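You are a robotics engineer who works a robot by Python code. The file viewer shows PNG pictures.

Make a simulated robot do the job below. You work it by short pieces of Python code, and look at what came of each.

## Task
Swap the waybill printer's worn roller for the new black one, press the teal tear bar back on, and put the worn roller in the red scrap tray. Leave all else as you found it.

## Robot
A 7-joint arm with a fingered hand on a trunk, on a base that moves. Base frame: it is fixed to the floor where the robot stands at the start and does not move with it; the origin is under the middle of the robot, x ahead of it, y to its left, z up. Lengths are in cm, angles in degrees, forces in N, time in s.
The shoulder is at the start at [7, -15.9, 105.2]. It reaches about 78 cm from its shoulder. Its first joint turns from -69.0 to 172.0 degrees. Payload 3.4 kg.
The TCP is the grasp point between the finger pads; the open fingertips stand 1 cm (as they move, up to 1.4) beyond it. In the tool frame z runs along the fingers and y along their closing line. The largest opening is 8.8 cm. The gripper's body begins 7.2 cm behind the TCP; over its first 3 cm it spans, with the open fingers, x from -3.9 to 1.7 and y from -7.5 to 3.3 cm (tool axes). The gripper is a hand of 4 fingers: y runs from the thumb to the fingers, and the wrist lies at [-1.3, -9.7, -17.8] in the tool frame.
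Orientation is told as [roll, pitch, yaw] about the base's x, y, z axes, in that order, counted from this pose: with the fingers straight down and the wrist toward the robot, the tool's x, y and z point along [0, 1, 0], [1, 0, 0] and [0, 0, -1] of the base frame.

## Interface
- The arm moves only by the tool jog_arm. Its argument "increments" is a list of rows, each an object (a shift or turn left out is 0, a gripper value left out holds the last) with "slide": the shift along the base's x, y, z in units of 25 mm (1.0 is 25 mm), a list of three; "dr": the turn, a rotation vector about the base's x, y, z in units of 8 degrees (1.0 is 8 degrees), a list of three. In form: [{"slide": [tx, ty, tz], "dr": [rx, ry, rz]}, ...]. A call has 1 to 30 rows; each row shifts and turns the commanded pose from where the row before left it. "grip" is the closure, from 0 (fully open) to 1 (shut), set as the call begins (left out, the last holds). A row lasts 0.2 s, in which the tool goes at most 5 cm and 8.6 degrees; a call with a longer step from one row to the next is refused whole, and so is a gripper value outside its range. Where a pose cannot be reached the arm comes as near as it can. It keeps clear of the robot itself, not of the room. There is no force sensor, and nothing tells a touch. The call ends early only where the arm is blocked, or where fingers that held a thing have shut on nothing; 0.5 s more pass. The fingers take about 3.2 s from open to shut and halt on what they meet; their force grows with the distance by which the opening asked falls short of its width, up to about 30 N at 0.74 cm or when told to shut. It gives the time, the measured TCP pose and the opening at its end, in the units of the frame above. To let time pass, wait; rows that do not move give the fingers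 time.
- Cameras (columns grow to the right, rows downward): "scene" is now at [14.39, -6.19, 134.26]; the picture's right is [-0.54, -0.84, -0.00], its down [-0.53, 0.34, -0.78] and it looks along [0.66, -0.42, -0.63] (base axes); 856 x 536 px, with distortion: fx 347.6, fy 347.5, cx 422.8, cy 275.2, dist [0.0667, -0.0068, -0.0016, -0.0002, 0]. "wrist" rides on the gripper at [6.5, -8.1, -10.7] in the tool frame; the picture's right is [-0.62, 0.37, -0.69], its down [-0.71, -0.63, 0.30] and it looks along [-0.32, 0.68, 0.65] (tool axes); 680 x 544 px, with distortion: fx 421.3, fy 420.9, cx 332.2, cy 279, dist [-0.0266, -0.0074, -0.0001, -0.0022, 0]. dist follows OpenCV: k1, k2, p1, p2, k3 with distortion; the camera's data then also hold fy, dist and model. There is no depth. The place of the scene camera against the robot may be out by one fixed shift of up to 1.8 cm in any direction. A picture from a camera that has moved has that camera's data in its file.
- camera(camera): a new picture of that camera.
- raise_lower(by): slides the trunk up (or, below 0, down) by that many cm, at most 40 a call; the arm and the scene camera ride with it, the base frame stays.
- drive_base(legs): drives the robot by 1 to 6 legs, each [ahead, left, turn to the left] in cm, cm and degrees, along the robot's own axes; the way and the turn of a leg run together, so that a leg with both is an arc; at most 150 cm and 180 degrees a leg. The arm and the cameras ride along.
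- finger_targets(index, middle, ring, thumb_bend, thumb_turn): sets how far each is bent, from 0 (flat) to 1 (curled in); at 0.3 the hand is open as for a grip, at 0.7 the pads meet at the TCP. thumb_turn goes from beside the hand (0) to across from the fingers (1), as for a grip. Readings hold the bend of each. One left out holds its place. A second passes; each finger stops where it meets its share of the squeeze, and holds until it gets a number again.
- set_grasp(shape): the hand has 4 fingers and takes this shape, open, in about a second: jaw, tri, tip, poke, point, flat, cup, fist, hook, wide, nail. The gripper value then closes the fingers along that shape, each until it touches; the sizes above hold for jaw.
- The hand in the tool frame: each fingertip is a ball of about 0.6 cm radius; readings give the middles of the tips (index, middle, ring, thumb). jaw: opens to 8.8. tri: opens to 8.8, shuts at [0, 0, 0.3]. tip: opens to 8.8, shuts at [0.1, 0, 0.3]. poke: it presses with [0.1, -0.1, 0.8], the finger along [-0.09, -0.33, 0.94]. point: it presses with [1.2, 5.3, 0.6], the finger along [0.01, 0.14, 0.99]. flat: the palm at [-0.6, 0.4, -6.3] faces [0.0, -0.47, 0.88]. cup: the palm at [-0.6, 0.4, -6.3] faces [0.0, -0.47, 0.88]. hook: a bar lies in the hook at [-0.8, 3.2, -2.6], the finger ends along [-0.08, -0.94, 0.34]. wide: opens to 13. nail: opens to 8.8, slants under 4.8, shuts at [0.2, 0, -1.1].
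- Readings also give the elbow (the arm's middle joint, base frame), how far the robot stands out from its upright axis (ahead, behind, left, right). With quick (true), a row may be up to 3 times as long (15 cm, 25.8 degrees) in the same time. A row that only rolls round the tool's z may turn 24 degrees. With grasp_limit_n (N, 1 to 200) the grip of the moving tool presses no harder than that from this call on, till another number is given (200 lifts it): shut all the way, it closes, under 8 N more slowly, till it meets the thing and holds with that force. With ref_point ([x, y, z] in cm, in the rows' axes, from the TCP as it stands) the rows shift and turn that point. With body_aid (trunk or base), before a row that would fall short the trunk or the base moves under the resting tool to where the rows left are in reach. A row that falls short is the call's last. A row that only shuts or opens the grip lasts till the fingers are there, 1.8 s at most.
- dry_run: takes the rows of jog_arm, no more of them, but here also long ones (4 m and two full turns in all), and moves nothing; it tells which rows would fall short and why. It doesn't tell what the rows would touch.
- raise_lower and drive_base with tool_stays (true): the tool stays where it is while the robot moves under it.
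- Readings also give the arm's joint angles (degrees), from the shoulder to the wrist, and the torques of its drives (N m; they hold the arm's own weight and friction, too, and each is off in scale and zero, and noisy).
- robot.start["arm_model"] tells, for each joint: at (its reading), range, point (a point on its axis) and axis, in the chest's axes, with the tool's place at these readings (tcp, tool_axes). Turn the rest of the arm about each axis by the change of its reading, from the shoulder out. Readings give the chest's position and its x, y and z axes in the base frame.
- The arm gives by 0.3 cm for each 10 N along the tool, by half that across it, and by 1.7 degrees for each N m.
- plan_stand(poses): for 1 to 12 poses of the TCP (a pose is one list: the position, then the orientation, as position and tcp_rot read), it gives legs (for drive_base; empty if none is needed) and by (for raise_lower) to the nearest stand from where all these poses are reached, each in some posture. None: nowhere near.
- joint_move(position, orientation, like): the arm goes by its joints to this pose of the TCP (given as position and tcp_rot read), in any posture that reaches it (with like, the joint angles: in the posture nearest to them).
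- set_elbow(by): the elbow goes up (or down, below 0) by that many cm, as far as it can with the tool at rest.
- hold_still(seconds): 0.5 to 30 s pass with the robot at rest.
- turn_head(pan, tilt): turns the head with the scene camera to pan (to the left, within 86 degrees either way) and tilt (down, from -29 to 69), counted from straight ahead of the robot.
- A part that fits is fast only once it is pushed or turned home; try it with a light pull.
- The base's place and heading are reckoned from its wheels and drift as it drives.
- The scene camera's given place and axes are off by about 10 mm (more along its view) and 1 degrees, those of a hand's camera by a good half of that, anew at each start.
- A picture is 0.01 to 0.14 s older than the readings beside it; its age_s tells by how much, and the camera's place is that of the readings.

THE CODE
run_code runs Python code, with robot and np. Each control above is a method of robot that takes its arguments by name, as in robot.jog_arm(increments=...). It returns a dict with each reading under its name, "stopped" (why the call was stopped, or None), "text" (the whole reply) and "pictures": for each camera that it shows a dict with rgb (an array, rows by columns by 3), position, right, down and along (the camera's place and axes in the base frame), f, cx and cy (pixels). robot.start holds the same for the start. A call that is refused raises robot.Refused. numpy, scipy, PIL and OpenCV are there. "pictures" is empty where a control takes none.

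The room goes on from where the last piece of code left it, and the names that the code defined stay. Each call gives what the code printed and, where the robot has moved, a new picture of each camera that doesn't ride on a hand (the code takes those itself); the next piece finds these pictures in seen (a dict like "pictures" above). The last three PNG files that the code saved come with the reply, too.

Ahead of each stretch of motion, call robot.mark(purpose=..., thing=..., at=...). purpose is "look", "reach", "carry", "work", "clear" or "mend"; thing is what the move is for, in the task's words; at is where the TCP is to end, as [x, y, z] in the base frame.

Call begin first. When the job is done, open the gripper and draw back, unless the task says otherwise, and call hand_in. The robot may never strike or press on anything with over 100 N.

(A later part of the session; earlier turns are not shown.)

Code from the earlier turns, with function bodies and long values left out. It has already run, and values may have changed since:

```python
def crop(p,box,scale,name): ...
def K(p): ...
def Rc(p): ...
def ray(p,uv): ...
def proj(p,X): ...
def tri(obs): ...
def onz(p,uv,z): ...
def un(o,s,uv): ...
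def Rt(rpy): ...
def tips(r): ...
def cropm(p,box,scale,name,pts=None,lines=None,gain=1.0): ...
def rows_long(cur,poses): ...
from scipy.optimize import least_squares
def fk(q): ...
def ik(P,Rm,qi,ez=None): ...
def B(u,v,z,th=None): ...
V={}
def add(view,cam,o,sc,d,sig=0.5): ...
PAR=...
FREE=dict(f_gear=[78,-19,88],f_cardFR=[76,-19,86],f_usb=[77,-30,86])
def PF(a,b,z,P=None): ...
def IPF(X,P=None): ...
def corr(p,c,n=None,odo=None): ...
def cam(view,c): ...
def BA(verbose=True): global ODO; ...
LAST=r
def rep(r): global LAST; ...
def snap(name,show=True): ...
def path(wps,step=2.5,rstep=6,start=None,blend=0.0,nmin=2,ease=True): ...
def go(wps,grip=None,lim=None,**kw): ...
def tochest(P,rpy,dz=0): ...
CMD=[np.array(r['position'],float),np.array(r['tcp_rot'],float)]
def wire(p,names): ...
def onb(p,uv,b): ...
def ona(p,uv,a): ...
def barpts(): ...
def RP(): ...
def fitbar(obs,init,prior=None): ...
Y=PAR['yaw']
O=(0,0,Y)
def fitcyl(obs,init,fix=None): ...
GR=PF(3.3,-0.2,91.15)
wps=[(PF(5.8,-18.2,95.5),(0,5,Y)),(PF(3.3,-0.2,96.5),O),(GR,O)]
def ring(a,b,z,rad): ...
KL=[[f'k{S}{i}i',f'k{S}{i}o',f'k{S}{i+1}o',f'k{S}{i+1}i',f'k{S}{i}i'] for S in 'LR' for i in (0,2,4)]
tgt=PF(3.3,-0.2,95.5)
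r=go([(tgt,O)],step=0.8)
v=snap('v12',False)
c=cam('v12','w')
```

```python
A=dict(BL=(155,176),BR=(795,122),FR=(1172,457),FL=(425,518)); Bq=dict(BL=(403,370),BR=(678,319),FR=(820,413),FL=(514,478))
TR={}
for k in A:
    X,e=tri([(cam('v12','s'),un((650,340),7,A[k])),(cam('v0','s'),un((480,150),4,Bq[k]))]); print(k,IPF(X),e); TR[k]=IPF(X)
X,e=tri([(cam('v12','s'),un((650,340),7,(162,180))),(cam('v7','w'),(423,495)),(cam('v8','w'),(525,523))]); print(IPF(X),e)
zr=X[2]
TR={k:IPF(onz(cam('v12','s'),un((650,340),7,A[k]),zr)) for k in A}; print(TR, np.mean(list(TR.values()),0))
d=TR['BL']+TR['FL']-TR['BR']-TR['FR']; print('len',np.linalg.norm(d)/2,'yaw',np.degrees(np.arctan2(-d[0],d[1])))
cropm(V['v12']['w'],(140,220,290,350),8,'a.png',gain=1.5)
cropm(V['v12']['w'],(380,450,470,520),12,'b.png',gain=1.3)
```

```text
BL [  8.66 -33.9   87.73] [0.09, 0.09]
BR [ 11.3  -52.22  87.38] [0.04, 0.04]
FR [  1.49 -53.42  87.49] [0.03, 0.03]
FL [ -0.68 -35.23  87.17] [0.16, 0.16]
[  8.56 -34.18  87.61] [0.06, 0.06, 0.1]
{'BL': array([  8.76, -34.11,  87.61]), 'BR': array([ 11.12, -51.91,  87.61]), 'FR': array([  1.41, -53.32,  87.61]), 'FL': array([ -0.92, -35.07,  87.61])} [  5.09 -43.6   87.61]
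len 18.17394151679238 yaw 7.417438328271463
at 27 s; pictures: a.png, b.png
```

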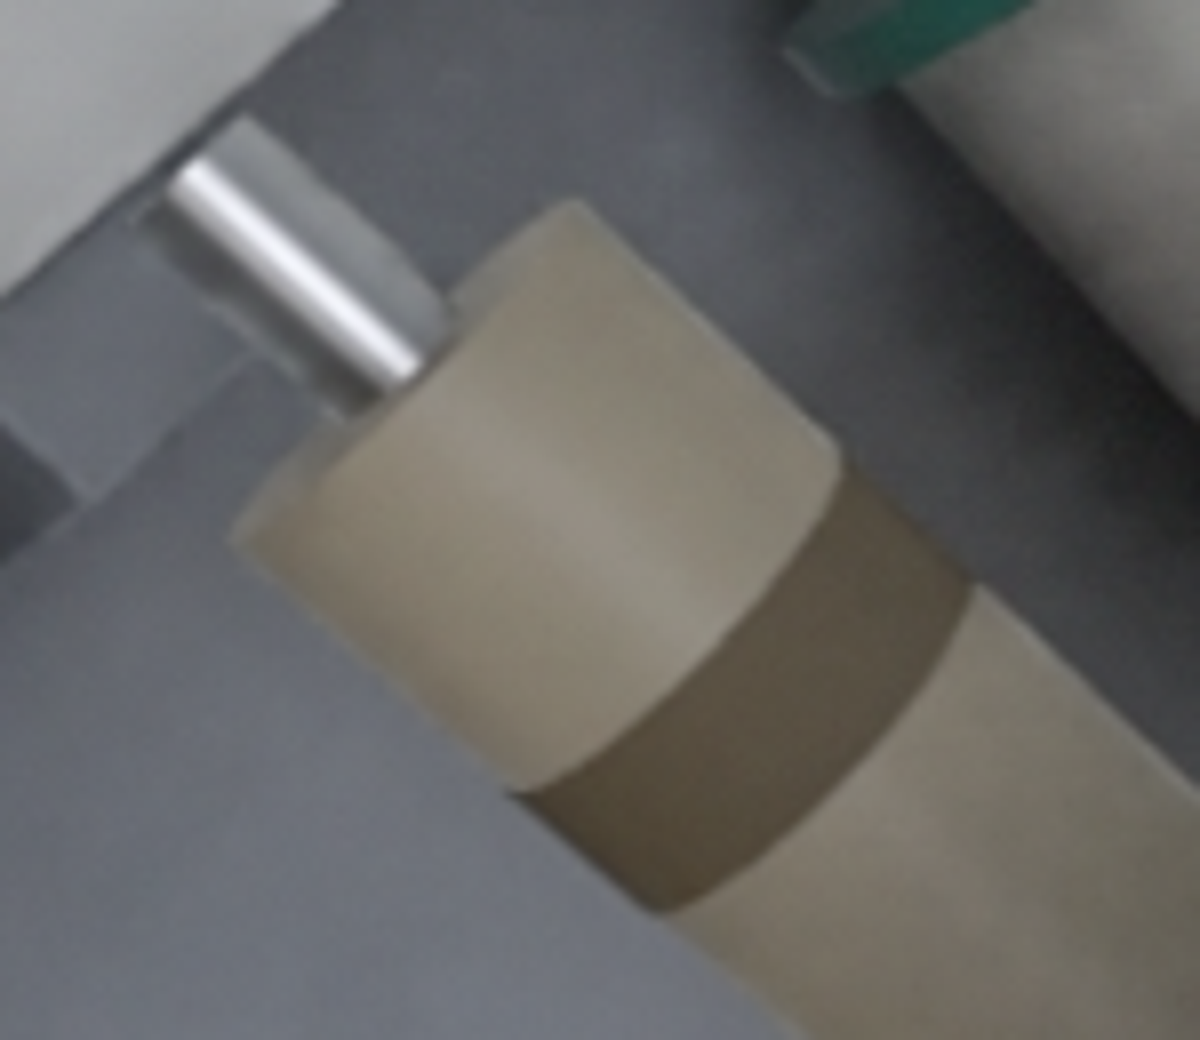

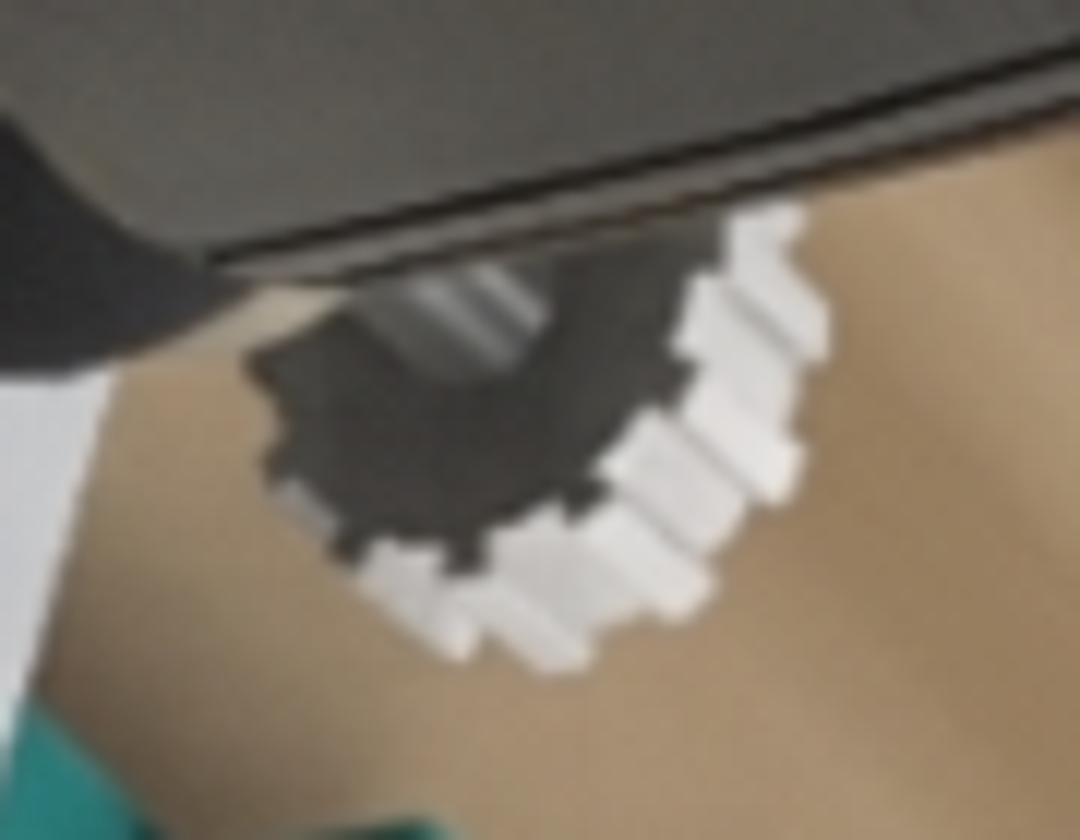

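```python
OT=(0,0,Y+6.3); TT=PF(5.2,-43.2,86.6)
wps=[(PF(3.6,-16,96.2),(0,0,Y+2)),(PF(5.2,-43.2,93.5),OT),(TT,OT)]
t=robot.dry_run(increments=path(wps,step=3,blend=4))['text']; print(t)
if t.startswith('every'):
    robot.mark(purpose='carry',thing='worn roller',at=TT.tolist())
    r=go(wps,step=3,blend=4); print(r['fingertips'])
    v=snap('v13')
```

```text
every row is in reach
fingertips at the last pose, as now bent (base frame): [[45.3, -78.7, 86.4], [45.1, -80.1, 86.5], [43.3, -81.1, 92.4], [43.0, -78.8, 86.6]]
stopped None | pos [44.25, -79.31, 86.84] PF [  5.08 -43.2   86.84] rot [-0.2, 0.0, -16.8] w 0.91 bend [0.65, 0.67, 1.0, 0.62, 1.0]
  q [122.3, 83.1, -52.9, 33.2, 66.1, -56.6, -92.3] tq [1.45, -8.36, -1.07, -4.2, 0.33, -0.07, -0.03] elbow [31.98, -50.29, 115.7] chest [15.78, -8.94, 116.66]
  err [-0.11  0.05  0.24] [-0.2   0.    0.02] rows 22
[[0.7, 0.9, 0.45], [-0.8, 0.95, 0.34], [-2.08, -0.45, -5.61], [0.03, -1.33, 0.17]]
at 33 s; pictures: scene, w.png
```

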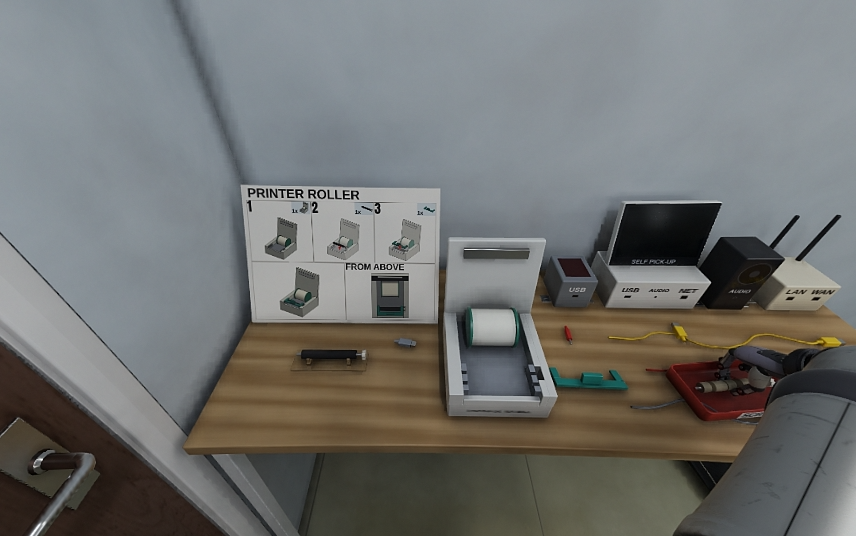

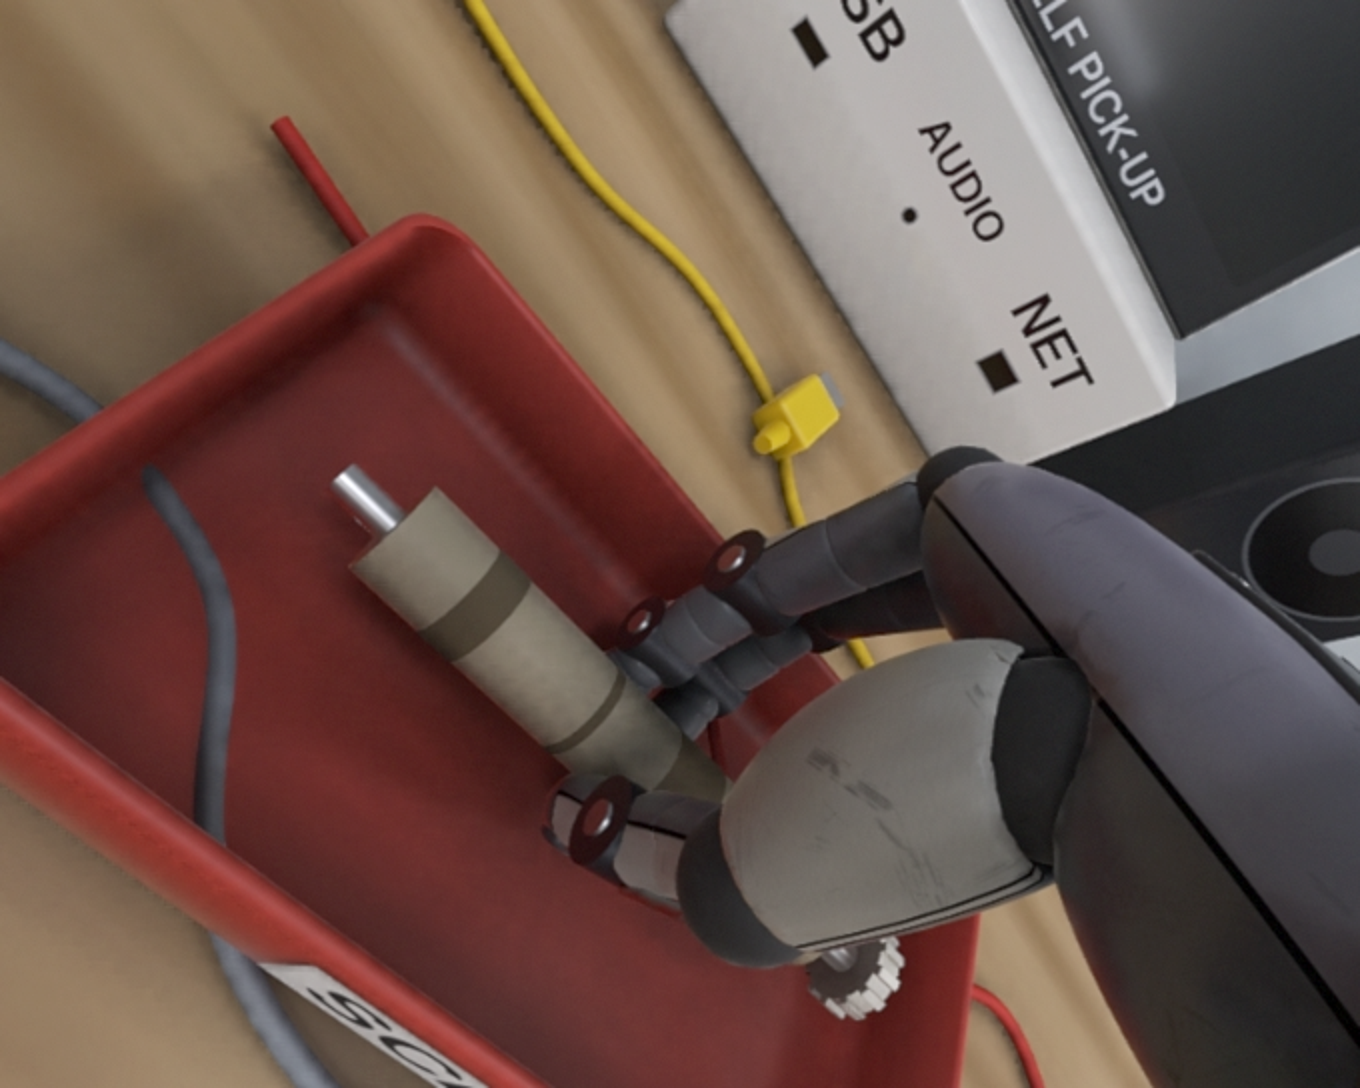

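```python
robot.mark(purpose='clear',thing='worn roller',at=TT.tolist())
r=robot.jog_arm(increments=[{}],grip=0.6); rep(r)
v=snap('v14')
cropm(V['v14']['s'],(280,335,380,380),12,'a.png',gain=1.5)
cropm(V['v1']['s'],(270,295,370,340),12,'b.png',gain=1.5)
```

```text
stopped None | pos [44.25, -79.31, 86.89] PF [  5.08 -43.2   86.89] rot [-0.2, 0.0, -16.8] w 3.48 bend [0.53, 0.54, 0.96, 0.54, 1.0]
  q [122.3, 83.1, -53.0, 33.2, 66.1, -56.6, -92.3] tq [1.13, -7.64, -0.76, -4.45, 0.28, -0.03, 0.01] elbow [32.26, -50.21, 115.93] chest [15.76, -8.93, 116.66]
at 34 s; pictures: scene, w.png, a.png, b.png
```

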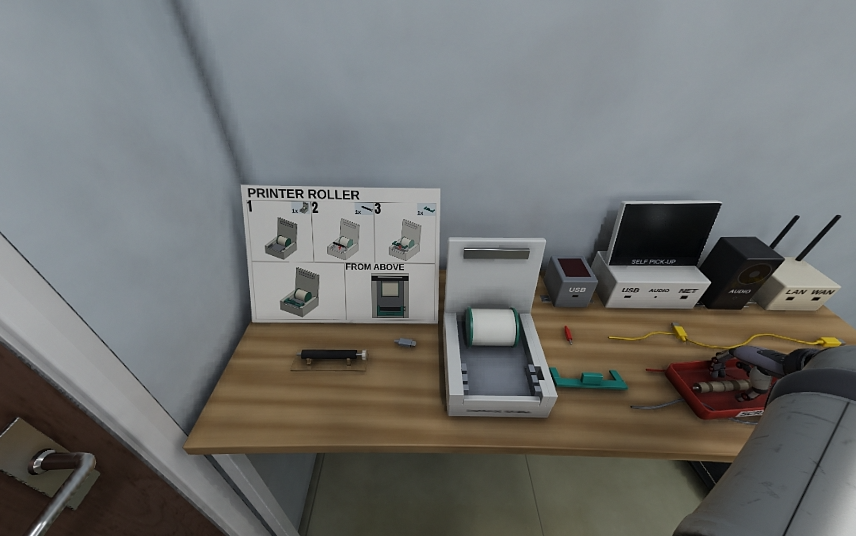

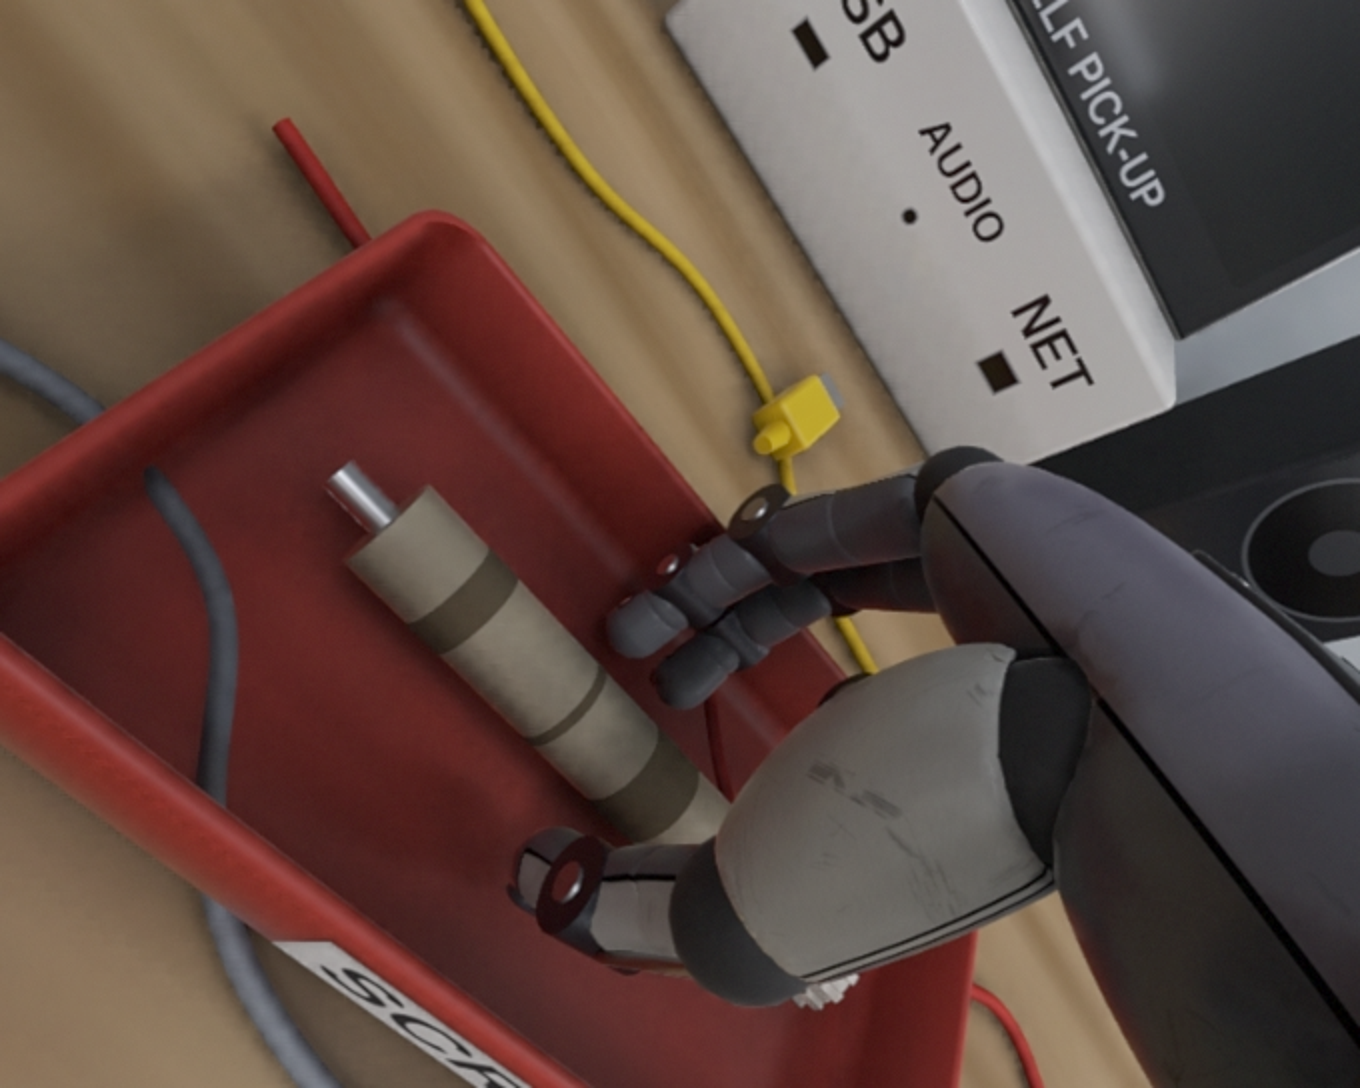

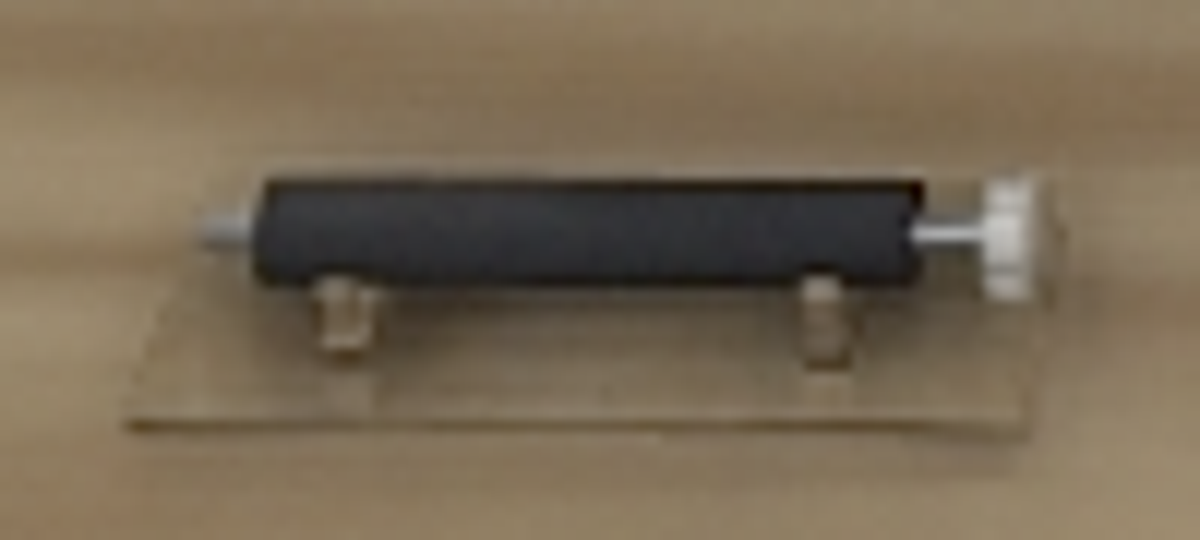

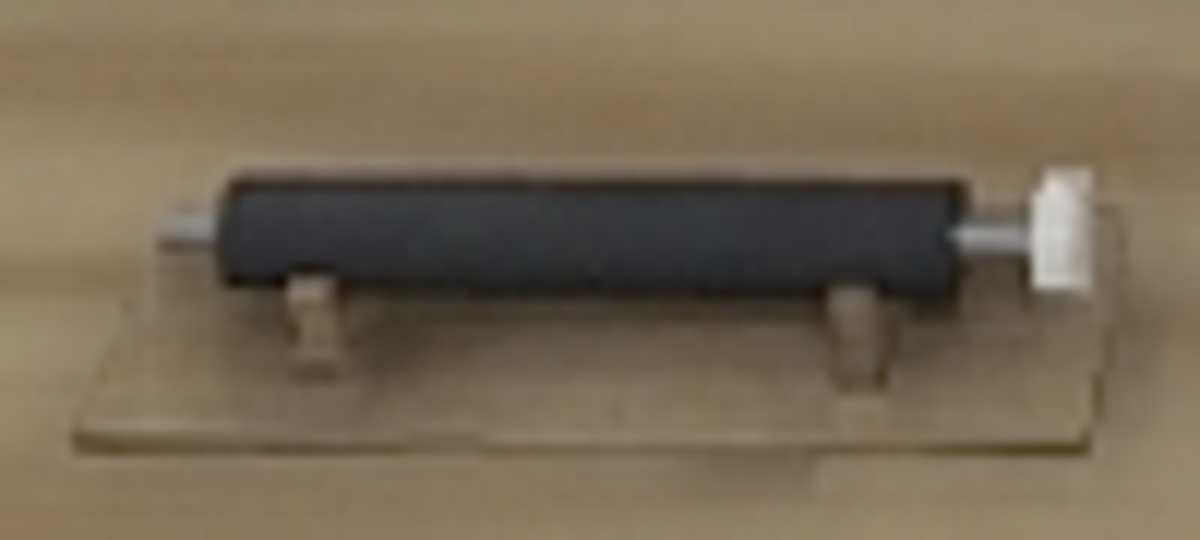

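```python
c14,c1,c0=cam('v14','s'),cam('v1','s'),cam('v0','s')
E={}
for k,(a,b,c) in dict(R=((917,232),(960,236),(622,205)),L=((262,232),(228,232),(180,245)),G=((1030,238),(1088,232),(697,200))).items():
    X,e=tri([(c14,un((280,335),12,a)),(c1,un((270,295),12,b)),(c0,un((230,240),8,c))]); print(k,IPF(X),e,IPF(onz(c14,un((280,335),12,a),87.05)),IPF(onz(c1,un((270,295),12,b),87.05))); E[k]=IPF(onz(c1,un((270,295),12,b),87.05))
print(IPF(FREE['f_gear']))
NC=(E['R']+E['L'])/2; d=E['L']-E['R']; print(NC,np.degrees(np.arctan2(-d[0],d[1])))
ON=(0,0,Y-0.8)
wps=[(PF(4.6,-43.2,93),OT),(PF(4,-14,97.5),O),(PF(4,10,97.5),O),(PF(NC[0]-0.5,NC[1]-1,96),ON),(PF(NC[0],NC[1]-.2,92.5),ON)]
rows=path(wps,step=3.9,blend=4); print(len(rows),max(np.linalg.norm(q['slide'])*2.5 for q in rows))
print(robot.dry_run(increments=rows)['text'])
# paper roll extent
B0=0
x=fitcyl([(cam('v1','s'),(435,250),8,[(400,103),(680,104),(400,430),(680,433)]),(cam('v1','w'),(0,155),4,[(640,310),(735,660),(968,240),(1058,555)]),(cam('v3','w'),(0,0),2,[(428,480),(565,640),(597,345),(720,505)])],[13,92,0,0,3],{2:(0,.3),3:(0,.3)})
```

```text
R [10.58 27.03 87.13] [0.06, 0.02, 0.04] [10.62 27.11 87.05] [10.66 27.04 87.05]
L [10.52 37.97 87.18] [0.08, 0.02, 0.07] [10.6  38.1  87.05] [10.67 38.03 87.05]
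G [10.5  25.1  87.17] [0.09, 0.11, 0.06] [10.51 25.18 87.05] [10.76 25.12 87.05]
[10.62 25.06 87.08]
[10.66 32.54 87.05] -0.027437624590788825
29 3.856669039143294
every row is in reach
fingertips at the last pose, as now bent (base frame): [[81.5, -12.3, 92.3], [80.8, -13.5, 92.4], [77.6, -13.6, 97.4], [76.7, -10.9, 92.5]]
cyl a,z,yaw,roll,r [13.52 92.36 -0.54  0.29  3.62] sd [0.09 0.1  0.23 0.25 0.02] res [ 0.5  1.3  0.  -0.6 -1.6 -0.4  0.6 -2.  -0.5  2.2 -0.6  1.  -1.8  1. ]
at 34 s; pictures: scene
```

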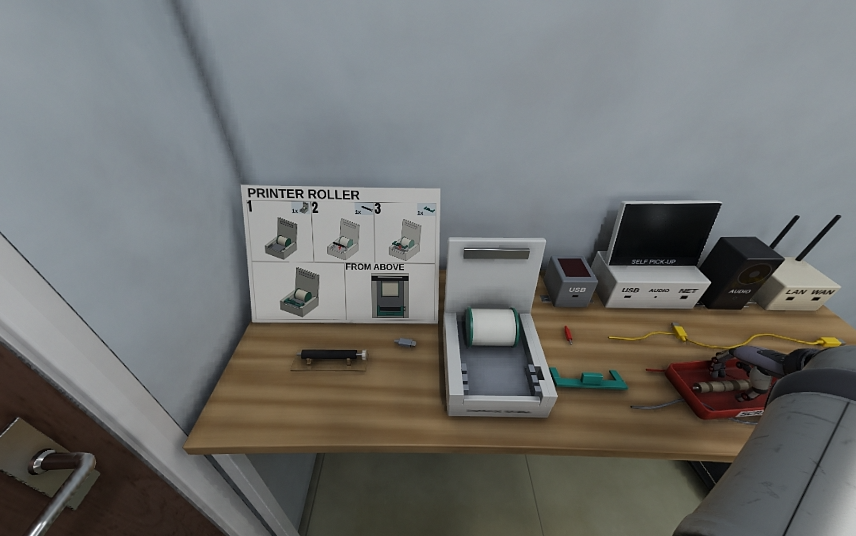

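```python
NC=np.array([10.6,32.52,87.1])
wps=[(PF(4.6,-43.2,93),OT),(PF(4,-14,97.5),O),(PF(4,10,97.5),O),(PF(NC[0]-0.5,NC[1]-1,96),O),(PF(NC[0],NC[1]-.2,92.5),O)]
t=robot.dry_run(increments=path(wps,step=3.9,blend=4))['text']; print(t)
if t.startswith('every'):
    robot.mark(purpose='reach',thing='new black roller',at=PF(NC[0],NC[1]-.2,87.3).tolist())
    r=go(wps,step=3.9,blend=4); print(r['fingertips'])
    v=snap('v15',False); c=cam('v15','w')
    cropm(v['w'],(50,200,400,544),3.5,'w.png',lines=[proj(c,ring(NC[0],NC[1]+b,NC[2],rr)) for b,rr in [(5.45,.88),(-5.45,.88),(-6.8,1.0)]],gain=1.6)
```

```text
every row is in reach
fingertips at the last pose, as now bent (base frame): [[81.4, -12.2, 92.3], [80.8, -13.4, 92.4], [77.5, -13.6, 97.4], [76.6, -10.9, 92.5]]
stopped None | pos [78.96, -11.92, 92.69] PF [10.54 32.41 92.69] rot [-0.3, 0.3, -23.3] w 3.52 bend [0.53, 0.54, 0.95, 0.53, 1.0]
  q [125.3, -11.1, -1.2, 82.7, 128.9, 22.2, -92.0] tq [14.47, 1.28, -1.25, -3.65, -0.3, -0.12, 0.04] elbow [48.08, -13.8, 130.02] chest [15.83, -8.63, 116.62]
  err [-0.02  0.11  0.19] [-0.3   0.3  -0.18] rows 29
[[0.7, 2.45, 0.4], [-0.64, 2.34, 0.29], [-2.07, -0.53, -4.81], [-0.06, -2.51, 0.28]]
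at 41 s; pictures: scene, w.png
```

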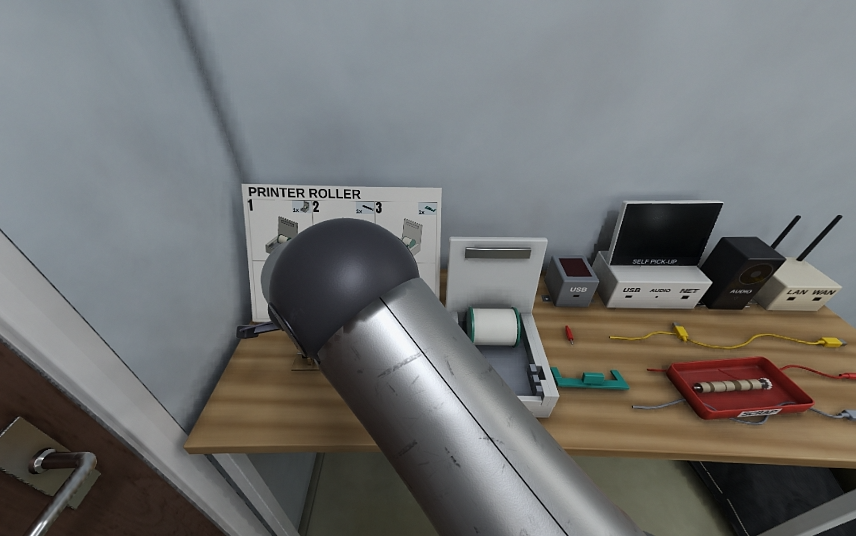

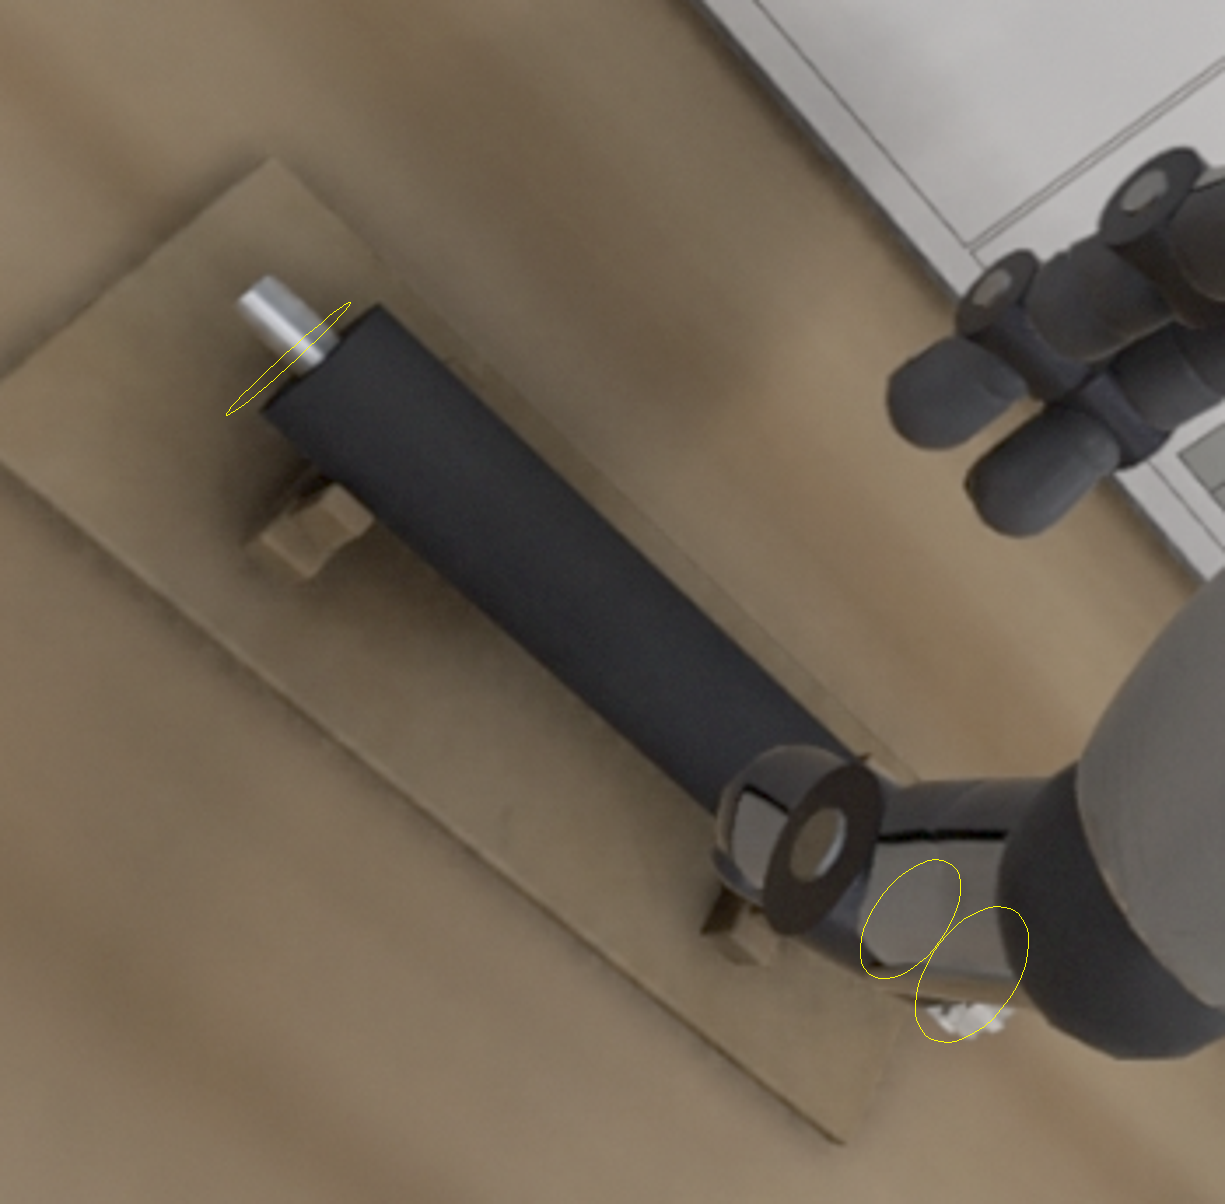

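```python
add('v11','w',(50,130),3,dict(kL0i=(212,603),kL1i=(298,519),kL2i=(350,461),kL3i=(449,368),kL4i=(486,326),kL5i=(568,245),kR2i=(1067,1141),kR2o=(1109,1180),kR3i=(1094,1031),kR3o=(1136,1070),kR1i=(1049,1205)),0.6)
add('v12','w',(70,130),3,dict(kL1i=(71,628),kL2i=(117,576),kL3i=(204,495),kL4i=(241,458),kR2i=(753,1122),kR2o=(790,1156),kR3i=(791,1033),kR3o=(830,1067),kR1i=(732,1177)),0.6)
add('v10','w',(50,130),3,dict(tip0=(807,554),tip1=(877,625)),3)
add('v15','w',(50,200),3.5,dict(tip0=(938,398),tip1=(1019,485)),3)
add('v9','w',(130,175),3.5,dict(tip0=(657,495),tip1=(738,578)),3)
add('v4','w',(100,150),3,dict(tip0=(645,517),tip1=(715,590)),3)
add('v15','w',(50,200),3.5,dict(f_cardFR=(848,1143)),1.5)
BA()
RR=0.88
def axis(x): 
    u=RP()@np.array([np.tan(np.radians(-x[3])),1,np.tan(np.radians(x[4]))]); return PF(*x[:3]),u/np.linalg.norm(u)
def sof(p,uv,x):
    P,u=axis(x); c,d=ray(p,uv); t=np.linalg.lstsq(np.c_[u,-d],c-P,rcond=None)[0]; return t[0],np.linalg.norm(P+t[0]*u-c-t[1]*d)
c11=cam('v11','w'); c7=cam('v7','w')
x=fitcyl([(c11,(50,130),3,[(502,333),(596,429),(643,478),(770,606),(368,457),(471,551),(523,598),(660,727)]),(cam('v4','w'),(100,150),3,[(385,260),(437,318),(472,357),(575,468)]),(cam('v6','w'),(50,130),3,[(293,468),(363,540),(400,572),(497,665)]),
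(c7,(0,135),8,[(98,152),(400,440)]),(cam('v1','w'),(0,155),4,[(320,255),(395,548),(458,785)]),(cam('v7','s'),(435,300),6,[(230,418),(540,421),(230,479),(540,485)]),(cam('v3','w'),(170,280),5,[(188,374),(388,565)]),(cam('v0','w'),(140,70),5,[(492,318),(638,630)])],[3.27,91,0,0,.8],{2:(0,.2),3:(0,.2),0:(3.265,.05)})
xs=[x[0],0,x[1],0,0]
print('left end',sof(c11,un((50,130),3,(435,395)),xs),'right end',sof(c7,un((0,135),8,(403,444)),xs),'gear',sof(c7,un((0,135),8,(625,650)),xs),sof(c7,un((0,135),8,(742,738)),xs),sof(c7,un((0,135),8,(320,890)),xs),sof(c7,un((0,135),8,(428,1015)),xs))
```

```text
cost 82.98493598531358 531
{'px': (56.57, 0.08), 'py': (-37.65, 0.1), 'yaw': (-23.46, 0.18), 'af': (-1.19, 0.02), 'ab': (17.87, 0.08), 'bo': (8.93, 0.03), 'bi': (6.6, 0.02), 'zt': (92.04, 0.12), 'z0': (85.13, 0.15), 'bb': (6.45, 0.02), 'zb': (92.46, 0.12), 'a1': (1.82, 0.02), 'a2': (4.75, 0.02), 'bb2': (5.21, 0.02), 'at0': (0.43, 0.03), 'at1': (1.3, 0.04), 'bt': (1.73, 0.02), 'ztab': (94.47, 0.13), 'ag0': (1.86, 0.03), 'ag1': (4.69, 0.03), 'bg': (7.61, 0.03), 'ak0': (-0.2, 0.02), 'ak1': (0.81, 0.02), 'ak2': (1.54, 0.02), 'bk0': (5.62, 0.02), 'bk1': (6.54, 0.02), 'zk': (91.88, 0.12), 'ak3': (2.93, 0.03), 'ak4': (3.62, 0.03), 'ak5': (5.16, 0.04)}
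{'f_gear': array([ 76.31, -18.87,  87.07]), 'f_cardFR': array([ 74.03, -18.12,  85.07]), 'f_usb': array([ 76.26, -29.72,  85.2 ])} {'s': array([-0.18,  0.43,  0.65, -1.09,  0.34,  0.02]), 'w': array([ 0.19, -0.53,  0.33, -0.29,  0.27, -0.08])} [ 0.03 -0.11  0.2 ]
('v0', 's', 'tip0') [ 0.98 -0.74]
('v0', 's', 'tip3') [-0.5   0.46]
('v0', 'w', 'FLb') [-1.17 -2.02]
('v0', 'w', 'tip0') [-0.02 -1.35]
('v0', 'w', 'tip1') [-0.16 -1.82]
('v0', 'w', 'tip2') [-1.34  1.78]
('v0', 'w', 'tip3') [-4.2  -4.76]
('v1', 'w', 'barBR') [-0.05 -1.29]
('v10', 'w', 'tip0') [0.04 2.44]
('v10', 'w', 'tip1') [2.79 2.1 ]
('v15', 'w', 'tip0') [ 3.41 -0.78]
('v15', 'w', 'tip1') [ 2.55 -0.91]
('v3', 'w', 'tip0') [-1.44 -0.25]
('v3', 'w', 'tip1') [-0.74 -0.91]
('v4', 'w', 'tip0') [-1.59 -1.44]
('v4', 'w', 'tip1') [-1.38 -3.14]
('v9', 'w', 'tip0') [-1.5  3.6]
('v9', 'w', 'tip1') [2.17 2.71]
cyl a,z,yaw,roll,r [ 3.28 91.04  0.06 -0.09  0.89] sd [0.03 0.05 0.13 0.17 0.01] res [-1.3 -0.1  0.1  2.6  3.2  1.1 -0.1 -1.3  1.4  0.3 -0.5 -1.2 -2.8 -0.1 -1.1  0.1  0.5  0.5  1.4 -0.2 -1.   0.5  0.9 -0.9 -0.5 -2.2 -0.7 -1.1 -1.2  0.3 -0.5
  0.2]
left end (np.float64(5.418915839258857), np.float64(0.06180491792802369)) right end (np.float64(-5.411867058089671), np.float64(0.9094768271607051)) gear (np.float64(-6.664817304880459), np.float64(0.9265147126093843)) (np.float64(-7.278451124306485), np.float64(1.002235039270592)) (np.float64(-6.654913555076715), np.float64(0.7427347578218123)) (np.float64(-7.346363410567534), np.float64(0.832755710931624))
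at 41 s; pictures: none, as the robot has not moved
```

```python
RR=0.89; HL=5.41
def fitroller(obs,init,pri=None):
    def f(x):
        P,u=axis(x); res=[]
        for p,o,sc,sil,ax,sg in obs:
            for uv in sil:
                c,d=ray(p,un(o,sc,uv)); n=np.cross(d,u); n/=np.linalg.norm(n)
                res.append((abs(n@(P-c))-RR)/(np.linalg.norm(P-c)/p['f']*sg))
            for s_,uv in ax: res+=list((proj(p,P+s_*u)[0]-un(o,sc,uv))/sg)
        for i,(m,sg) in (pri or {}).items(): res.append((x[i]-m)/sg)
        return np.array(res)
    r=least_squares(f,init); print('roller a,b,z,yaw,roll',r.x,'sd',np.sqrt(np.diag(np.linalg.inv(r.jac.T@r.jac))),'res',r.fun.round(1)); return r.x
Y=PAR['yaw']; O=(0,0,Y)
ow=(cam('v15','w'),(50,200),3.5,[(381,304),(850,754),(260,409),(716,815)],[(HL,(320,356))],0.6)
fitroller([ow],[10.6,32.4,87.1,0,0],{4:(0,.2)})
xn=fitroller([ow,(cam('v14','s'),(280,335),12,[],[(HL,(262,232)),(-HL,(917,232)),(-7.3,(1030,238))],1),(cam('v1','s'),(270,295),12,[],[(HL,(228,232)),(-HL,(960,236)),(-7.3,(1088,232))],1),(cam('v1','w'),(0,0),2,[],[(-7.3,(181,98))],1)],[10.6,32.4,87.1,0,0],{4:(0,.2)})
print(IPF(LAST['position']),IPF(CMD[0]))
```

```text
roller a,b,z,yaw,roll [11.02 32.25 86.33 -0.3   0.01] sd [0.14 0.04 0.28 0.22 0.2 ] res [ 0.5 -0.2  0.1 -0.3  0.2 -0.2  0. ]
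roller a,b,z,yaw,roll [10.64 32.34 87.12 -0.3   0.02] sd [0.05 0.02 0.09 0.2  0.2 ] res [-1.  -1.7 -1.4 -1.8 -0.3 -0.8  1.9 -0.5  1.  -0.2  0.9 -0.6  1.6 -0.3  0.6 -0.   0.4  0.4 -0.4  0.1  0.1]
[10.3  32.51 92.69] [10.36 32.42 92.5 ]
at 41 s; pictures: none, as the robot has not moved
```

```python
GN=PF(10.7,32.1,87.15)
robot.mark(purpose='reach',thing='new black roller',at=GN.tolist())
r=go([(GN,(0.2,-0.2,Y))],step=1.5); print(r['fingertips'])
v=snap('v16',False); c=cam('v16','w')
old=[[un((50,130),3,q) for q in [(800,868),(371,456),(505,331),(950,800)]]]
cropm(v['w'],(50,130,450,544),3,'w.png',lines=old,gain=1.3)
```

```text
stopped None | pos [79.16, -12.23, 87.31] PF [10.61 32.31 87.31] rot [0.2, 0.0, -23.6] w 3.52 bend [0.53, 0.54, 0.95, 0.53, 1.0]
  q [116.7, -14.1, -6.4, 79.5, 125.9, 16.9, -84.0] tq [13.88, 0.3, -1.77, -3.93, -0.21, 0.0, 0.05] elbow [49.23, -12.06, 126.5] chest [15.84, -8.63, 116.63]
  err [-0.    0.23  0.16] [ 0.    0.2  -0.14] rows 5
[[0.7, 2.45, 0.4], [-0.64, 2.34, 0.29], [-2.07, -0.53, -4.81], [-0.06, -2.51, 0.28]]
at 43 s; pictures: scene, w.png
```

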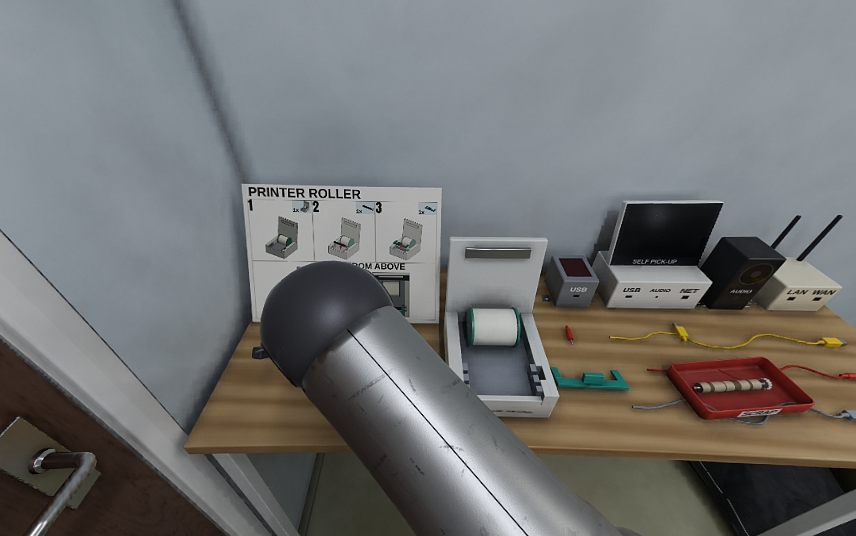

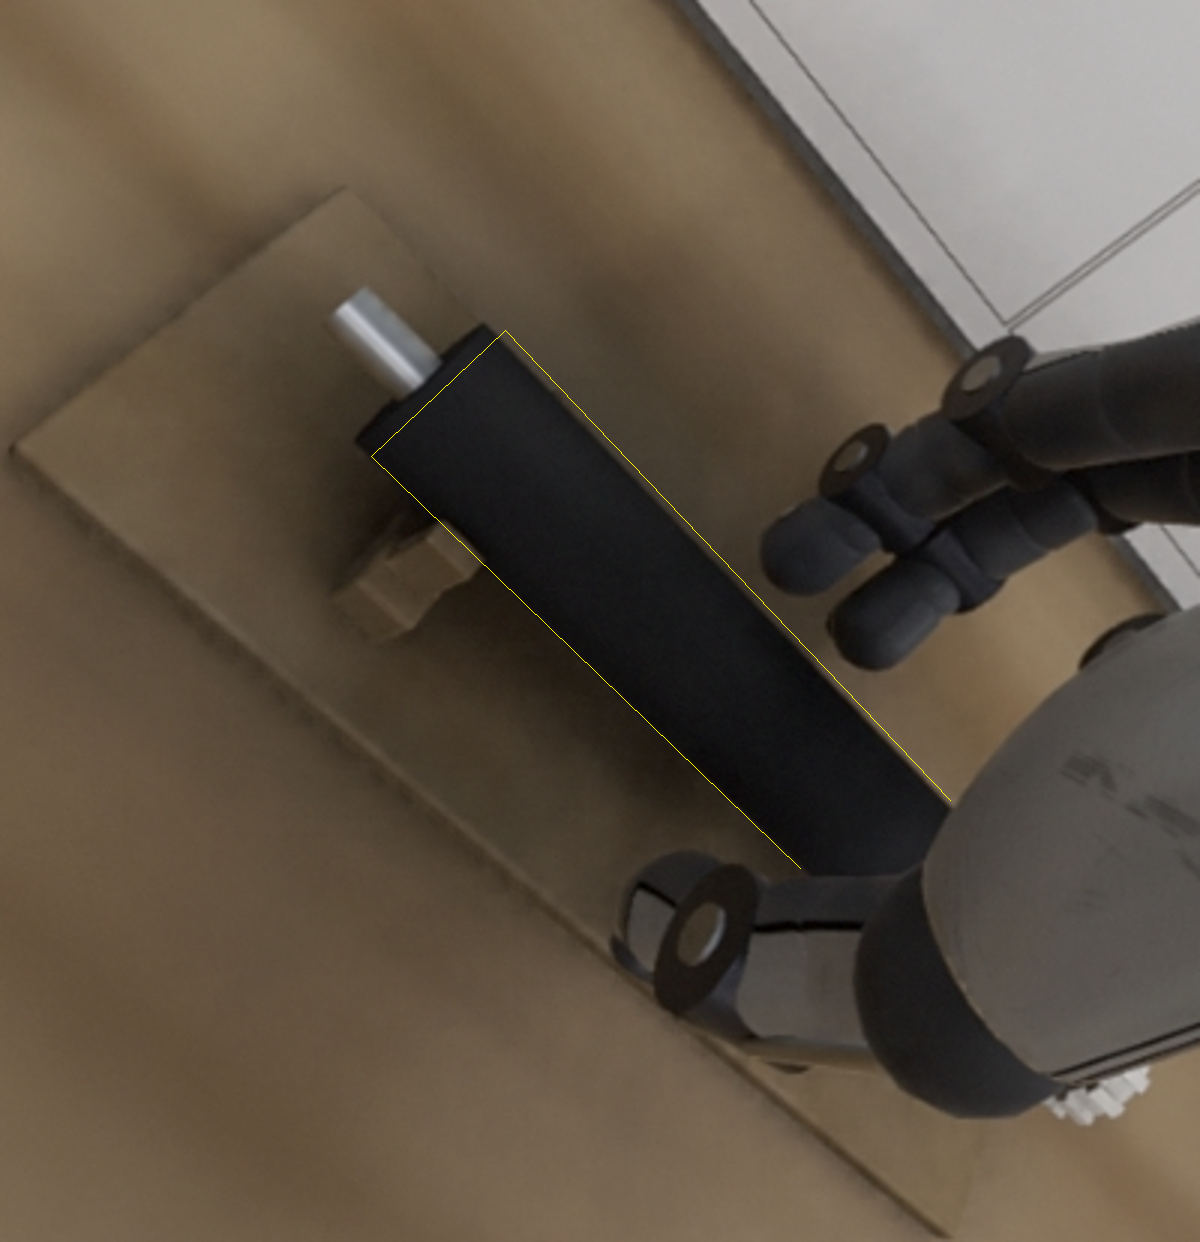

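```python
c16=cam('v16','w'); c15=cam('v15','w')
for k,a,b in [('cardBL',(272,155),(345,185)),('cardFR',(848,1143),(953,1238)),('end',(320,356),(419,381)),('shaft',(251,292),(343,306))]:
    X,e=tri([(c15,un((50,200),3.5,a)),(c16,un((50,130),3,b))]); print(k,IPF(X),e)
print(IPF(FREE['f_cardFR']))
RR=0.86
ow2=(c16,(50,130),3,[(484,322),(946,806),(355,440),(803,873)],[(HL,(419,381))],0.6)
xn=fitroller([ow,ow2],[10.6,32.4,87.1,0,0],{4:(0,.2)})
cropm(V['v16']['w'],(380,460,460,520),12,'a.png',lines=[proj(c16,ring(10.64,32.4+b,87.12,1.0)) for b in (-6.66,-7.3)],gain=1.3)
print(IPF(c16['position'])-IPF(LAST['position']),IPF(c15['position'])-IPF(V['v15']['r']['position']))
```

```text
cardBL [13.1  39.77 85.28] [0.01, 0.01]
cardFR [ 8.3  24.84 85.06] [0.03, 0.03]
end [10.68 37.74 87.08] [0.01, 0.01]
shaft [10.69 38.76 87.05] [0.01, 0.01]
[ 8.24 24.86 85.07]
roller a,b,z,yaw,roll [10.65 32.33 87.08 -0.37  0.01] sd [0.04 0.02 0.07 0.18 0.2 ] res [ 0.2 -0.2 -0.3 -0.9 -0.1 -0.6  0.5  0.5 -0.   1.1  0.6 -0.1  0. ]
[-7.44  6.47 10.92] [-7.58  6.73 10.85]
at 43 s; pictures: a.png
```

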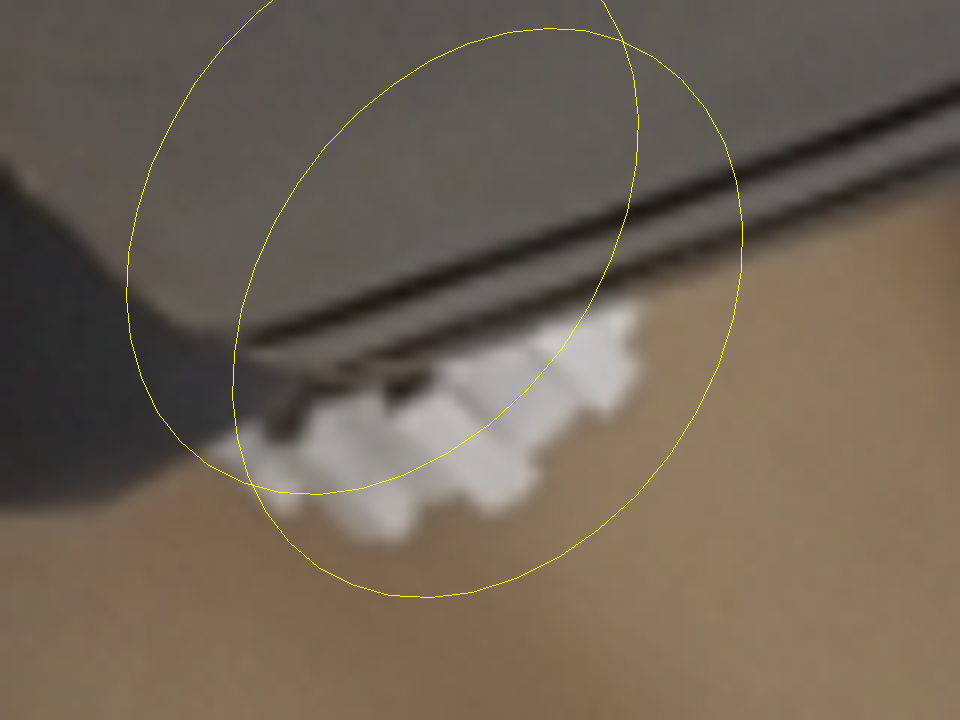

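```python
r=robot.jog_arm(increments=[{}],grip=1.0,grasp_limit_n=16); rep(r); print(r['fingertips'])
v=snap('v17',False)
cropm(v['w'],(70,130,470,544),2,'a.png',gain=1.3)
if 0.55<r['width']<1.3:
    robot.mark(purpose='carry',thing='new black roller',at=PF(3.3,-0.2,94).tolist())
    r=go([(PF(10.5,32,92),O)],step=1.2); print(r['fingertips'])
    v=snap('v18',False)
    old=[[un((70,130),3,q) for q in [(640,772),(298,472),(428,344),(885,782)]]]
    cropm(v['w'],(70,130,470,544),3,'w.png',lines=old,gain=1.3)
```

```text
stopped None | pos [79.14, -12.21, 87.3] PF [10.58 32.32 87.3 ] rot [0.3, 0.0, -23.6] w 0.96 bend [0.67, 0.67, 0.99, 0.62, 1.0]
  q [116.7, -14.2, -6.4, 79.5, 125.9, 16.8, -83.9] tq [14.64, 0.55, -1.54, -3.6, -0.21, 0.03, -0.01] elbow [49.23, -12.06, 126.5] chest [15.83, -8.63, 116.62]
[[0.85, 0.78, 0.36], [-0.84, 0.99, 0.35], [-2.05, -0.64, -5.17], [-0.12, -1.6, 0.11]]
stopped None | pos [78.98, -12.31, 92.18] PF [10.47 32.16 92.18] rot [-0.3, 0.1, -23.6] w 0.94 bend [0.66, 0.67, 1.0, 0.62, 1.0]
  q [124.9, -10.3, -0.9, 83.1, 125.3, 22.2, -88.9] tq [14.74, 1.26, -0.98, -4.28, -0.21, 0.08, -0.04] elbow [48.35, -14.19, 130.31] chest [15.83, -8.63, 116.62]
  err [0.04 0.16 0.18] [-0.3   0.1  -0.14] rows 6
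[[0.85, 0.78, 0.36], [-0.84, 0.99, 0.35], [-2.0, -0.25, -5.49], [-0.12, -1.42, 0.18]]
at 46 s; pictures: scene, a.png, w.png
```

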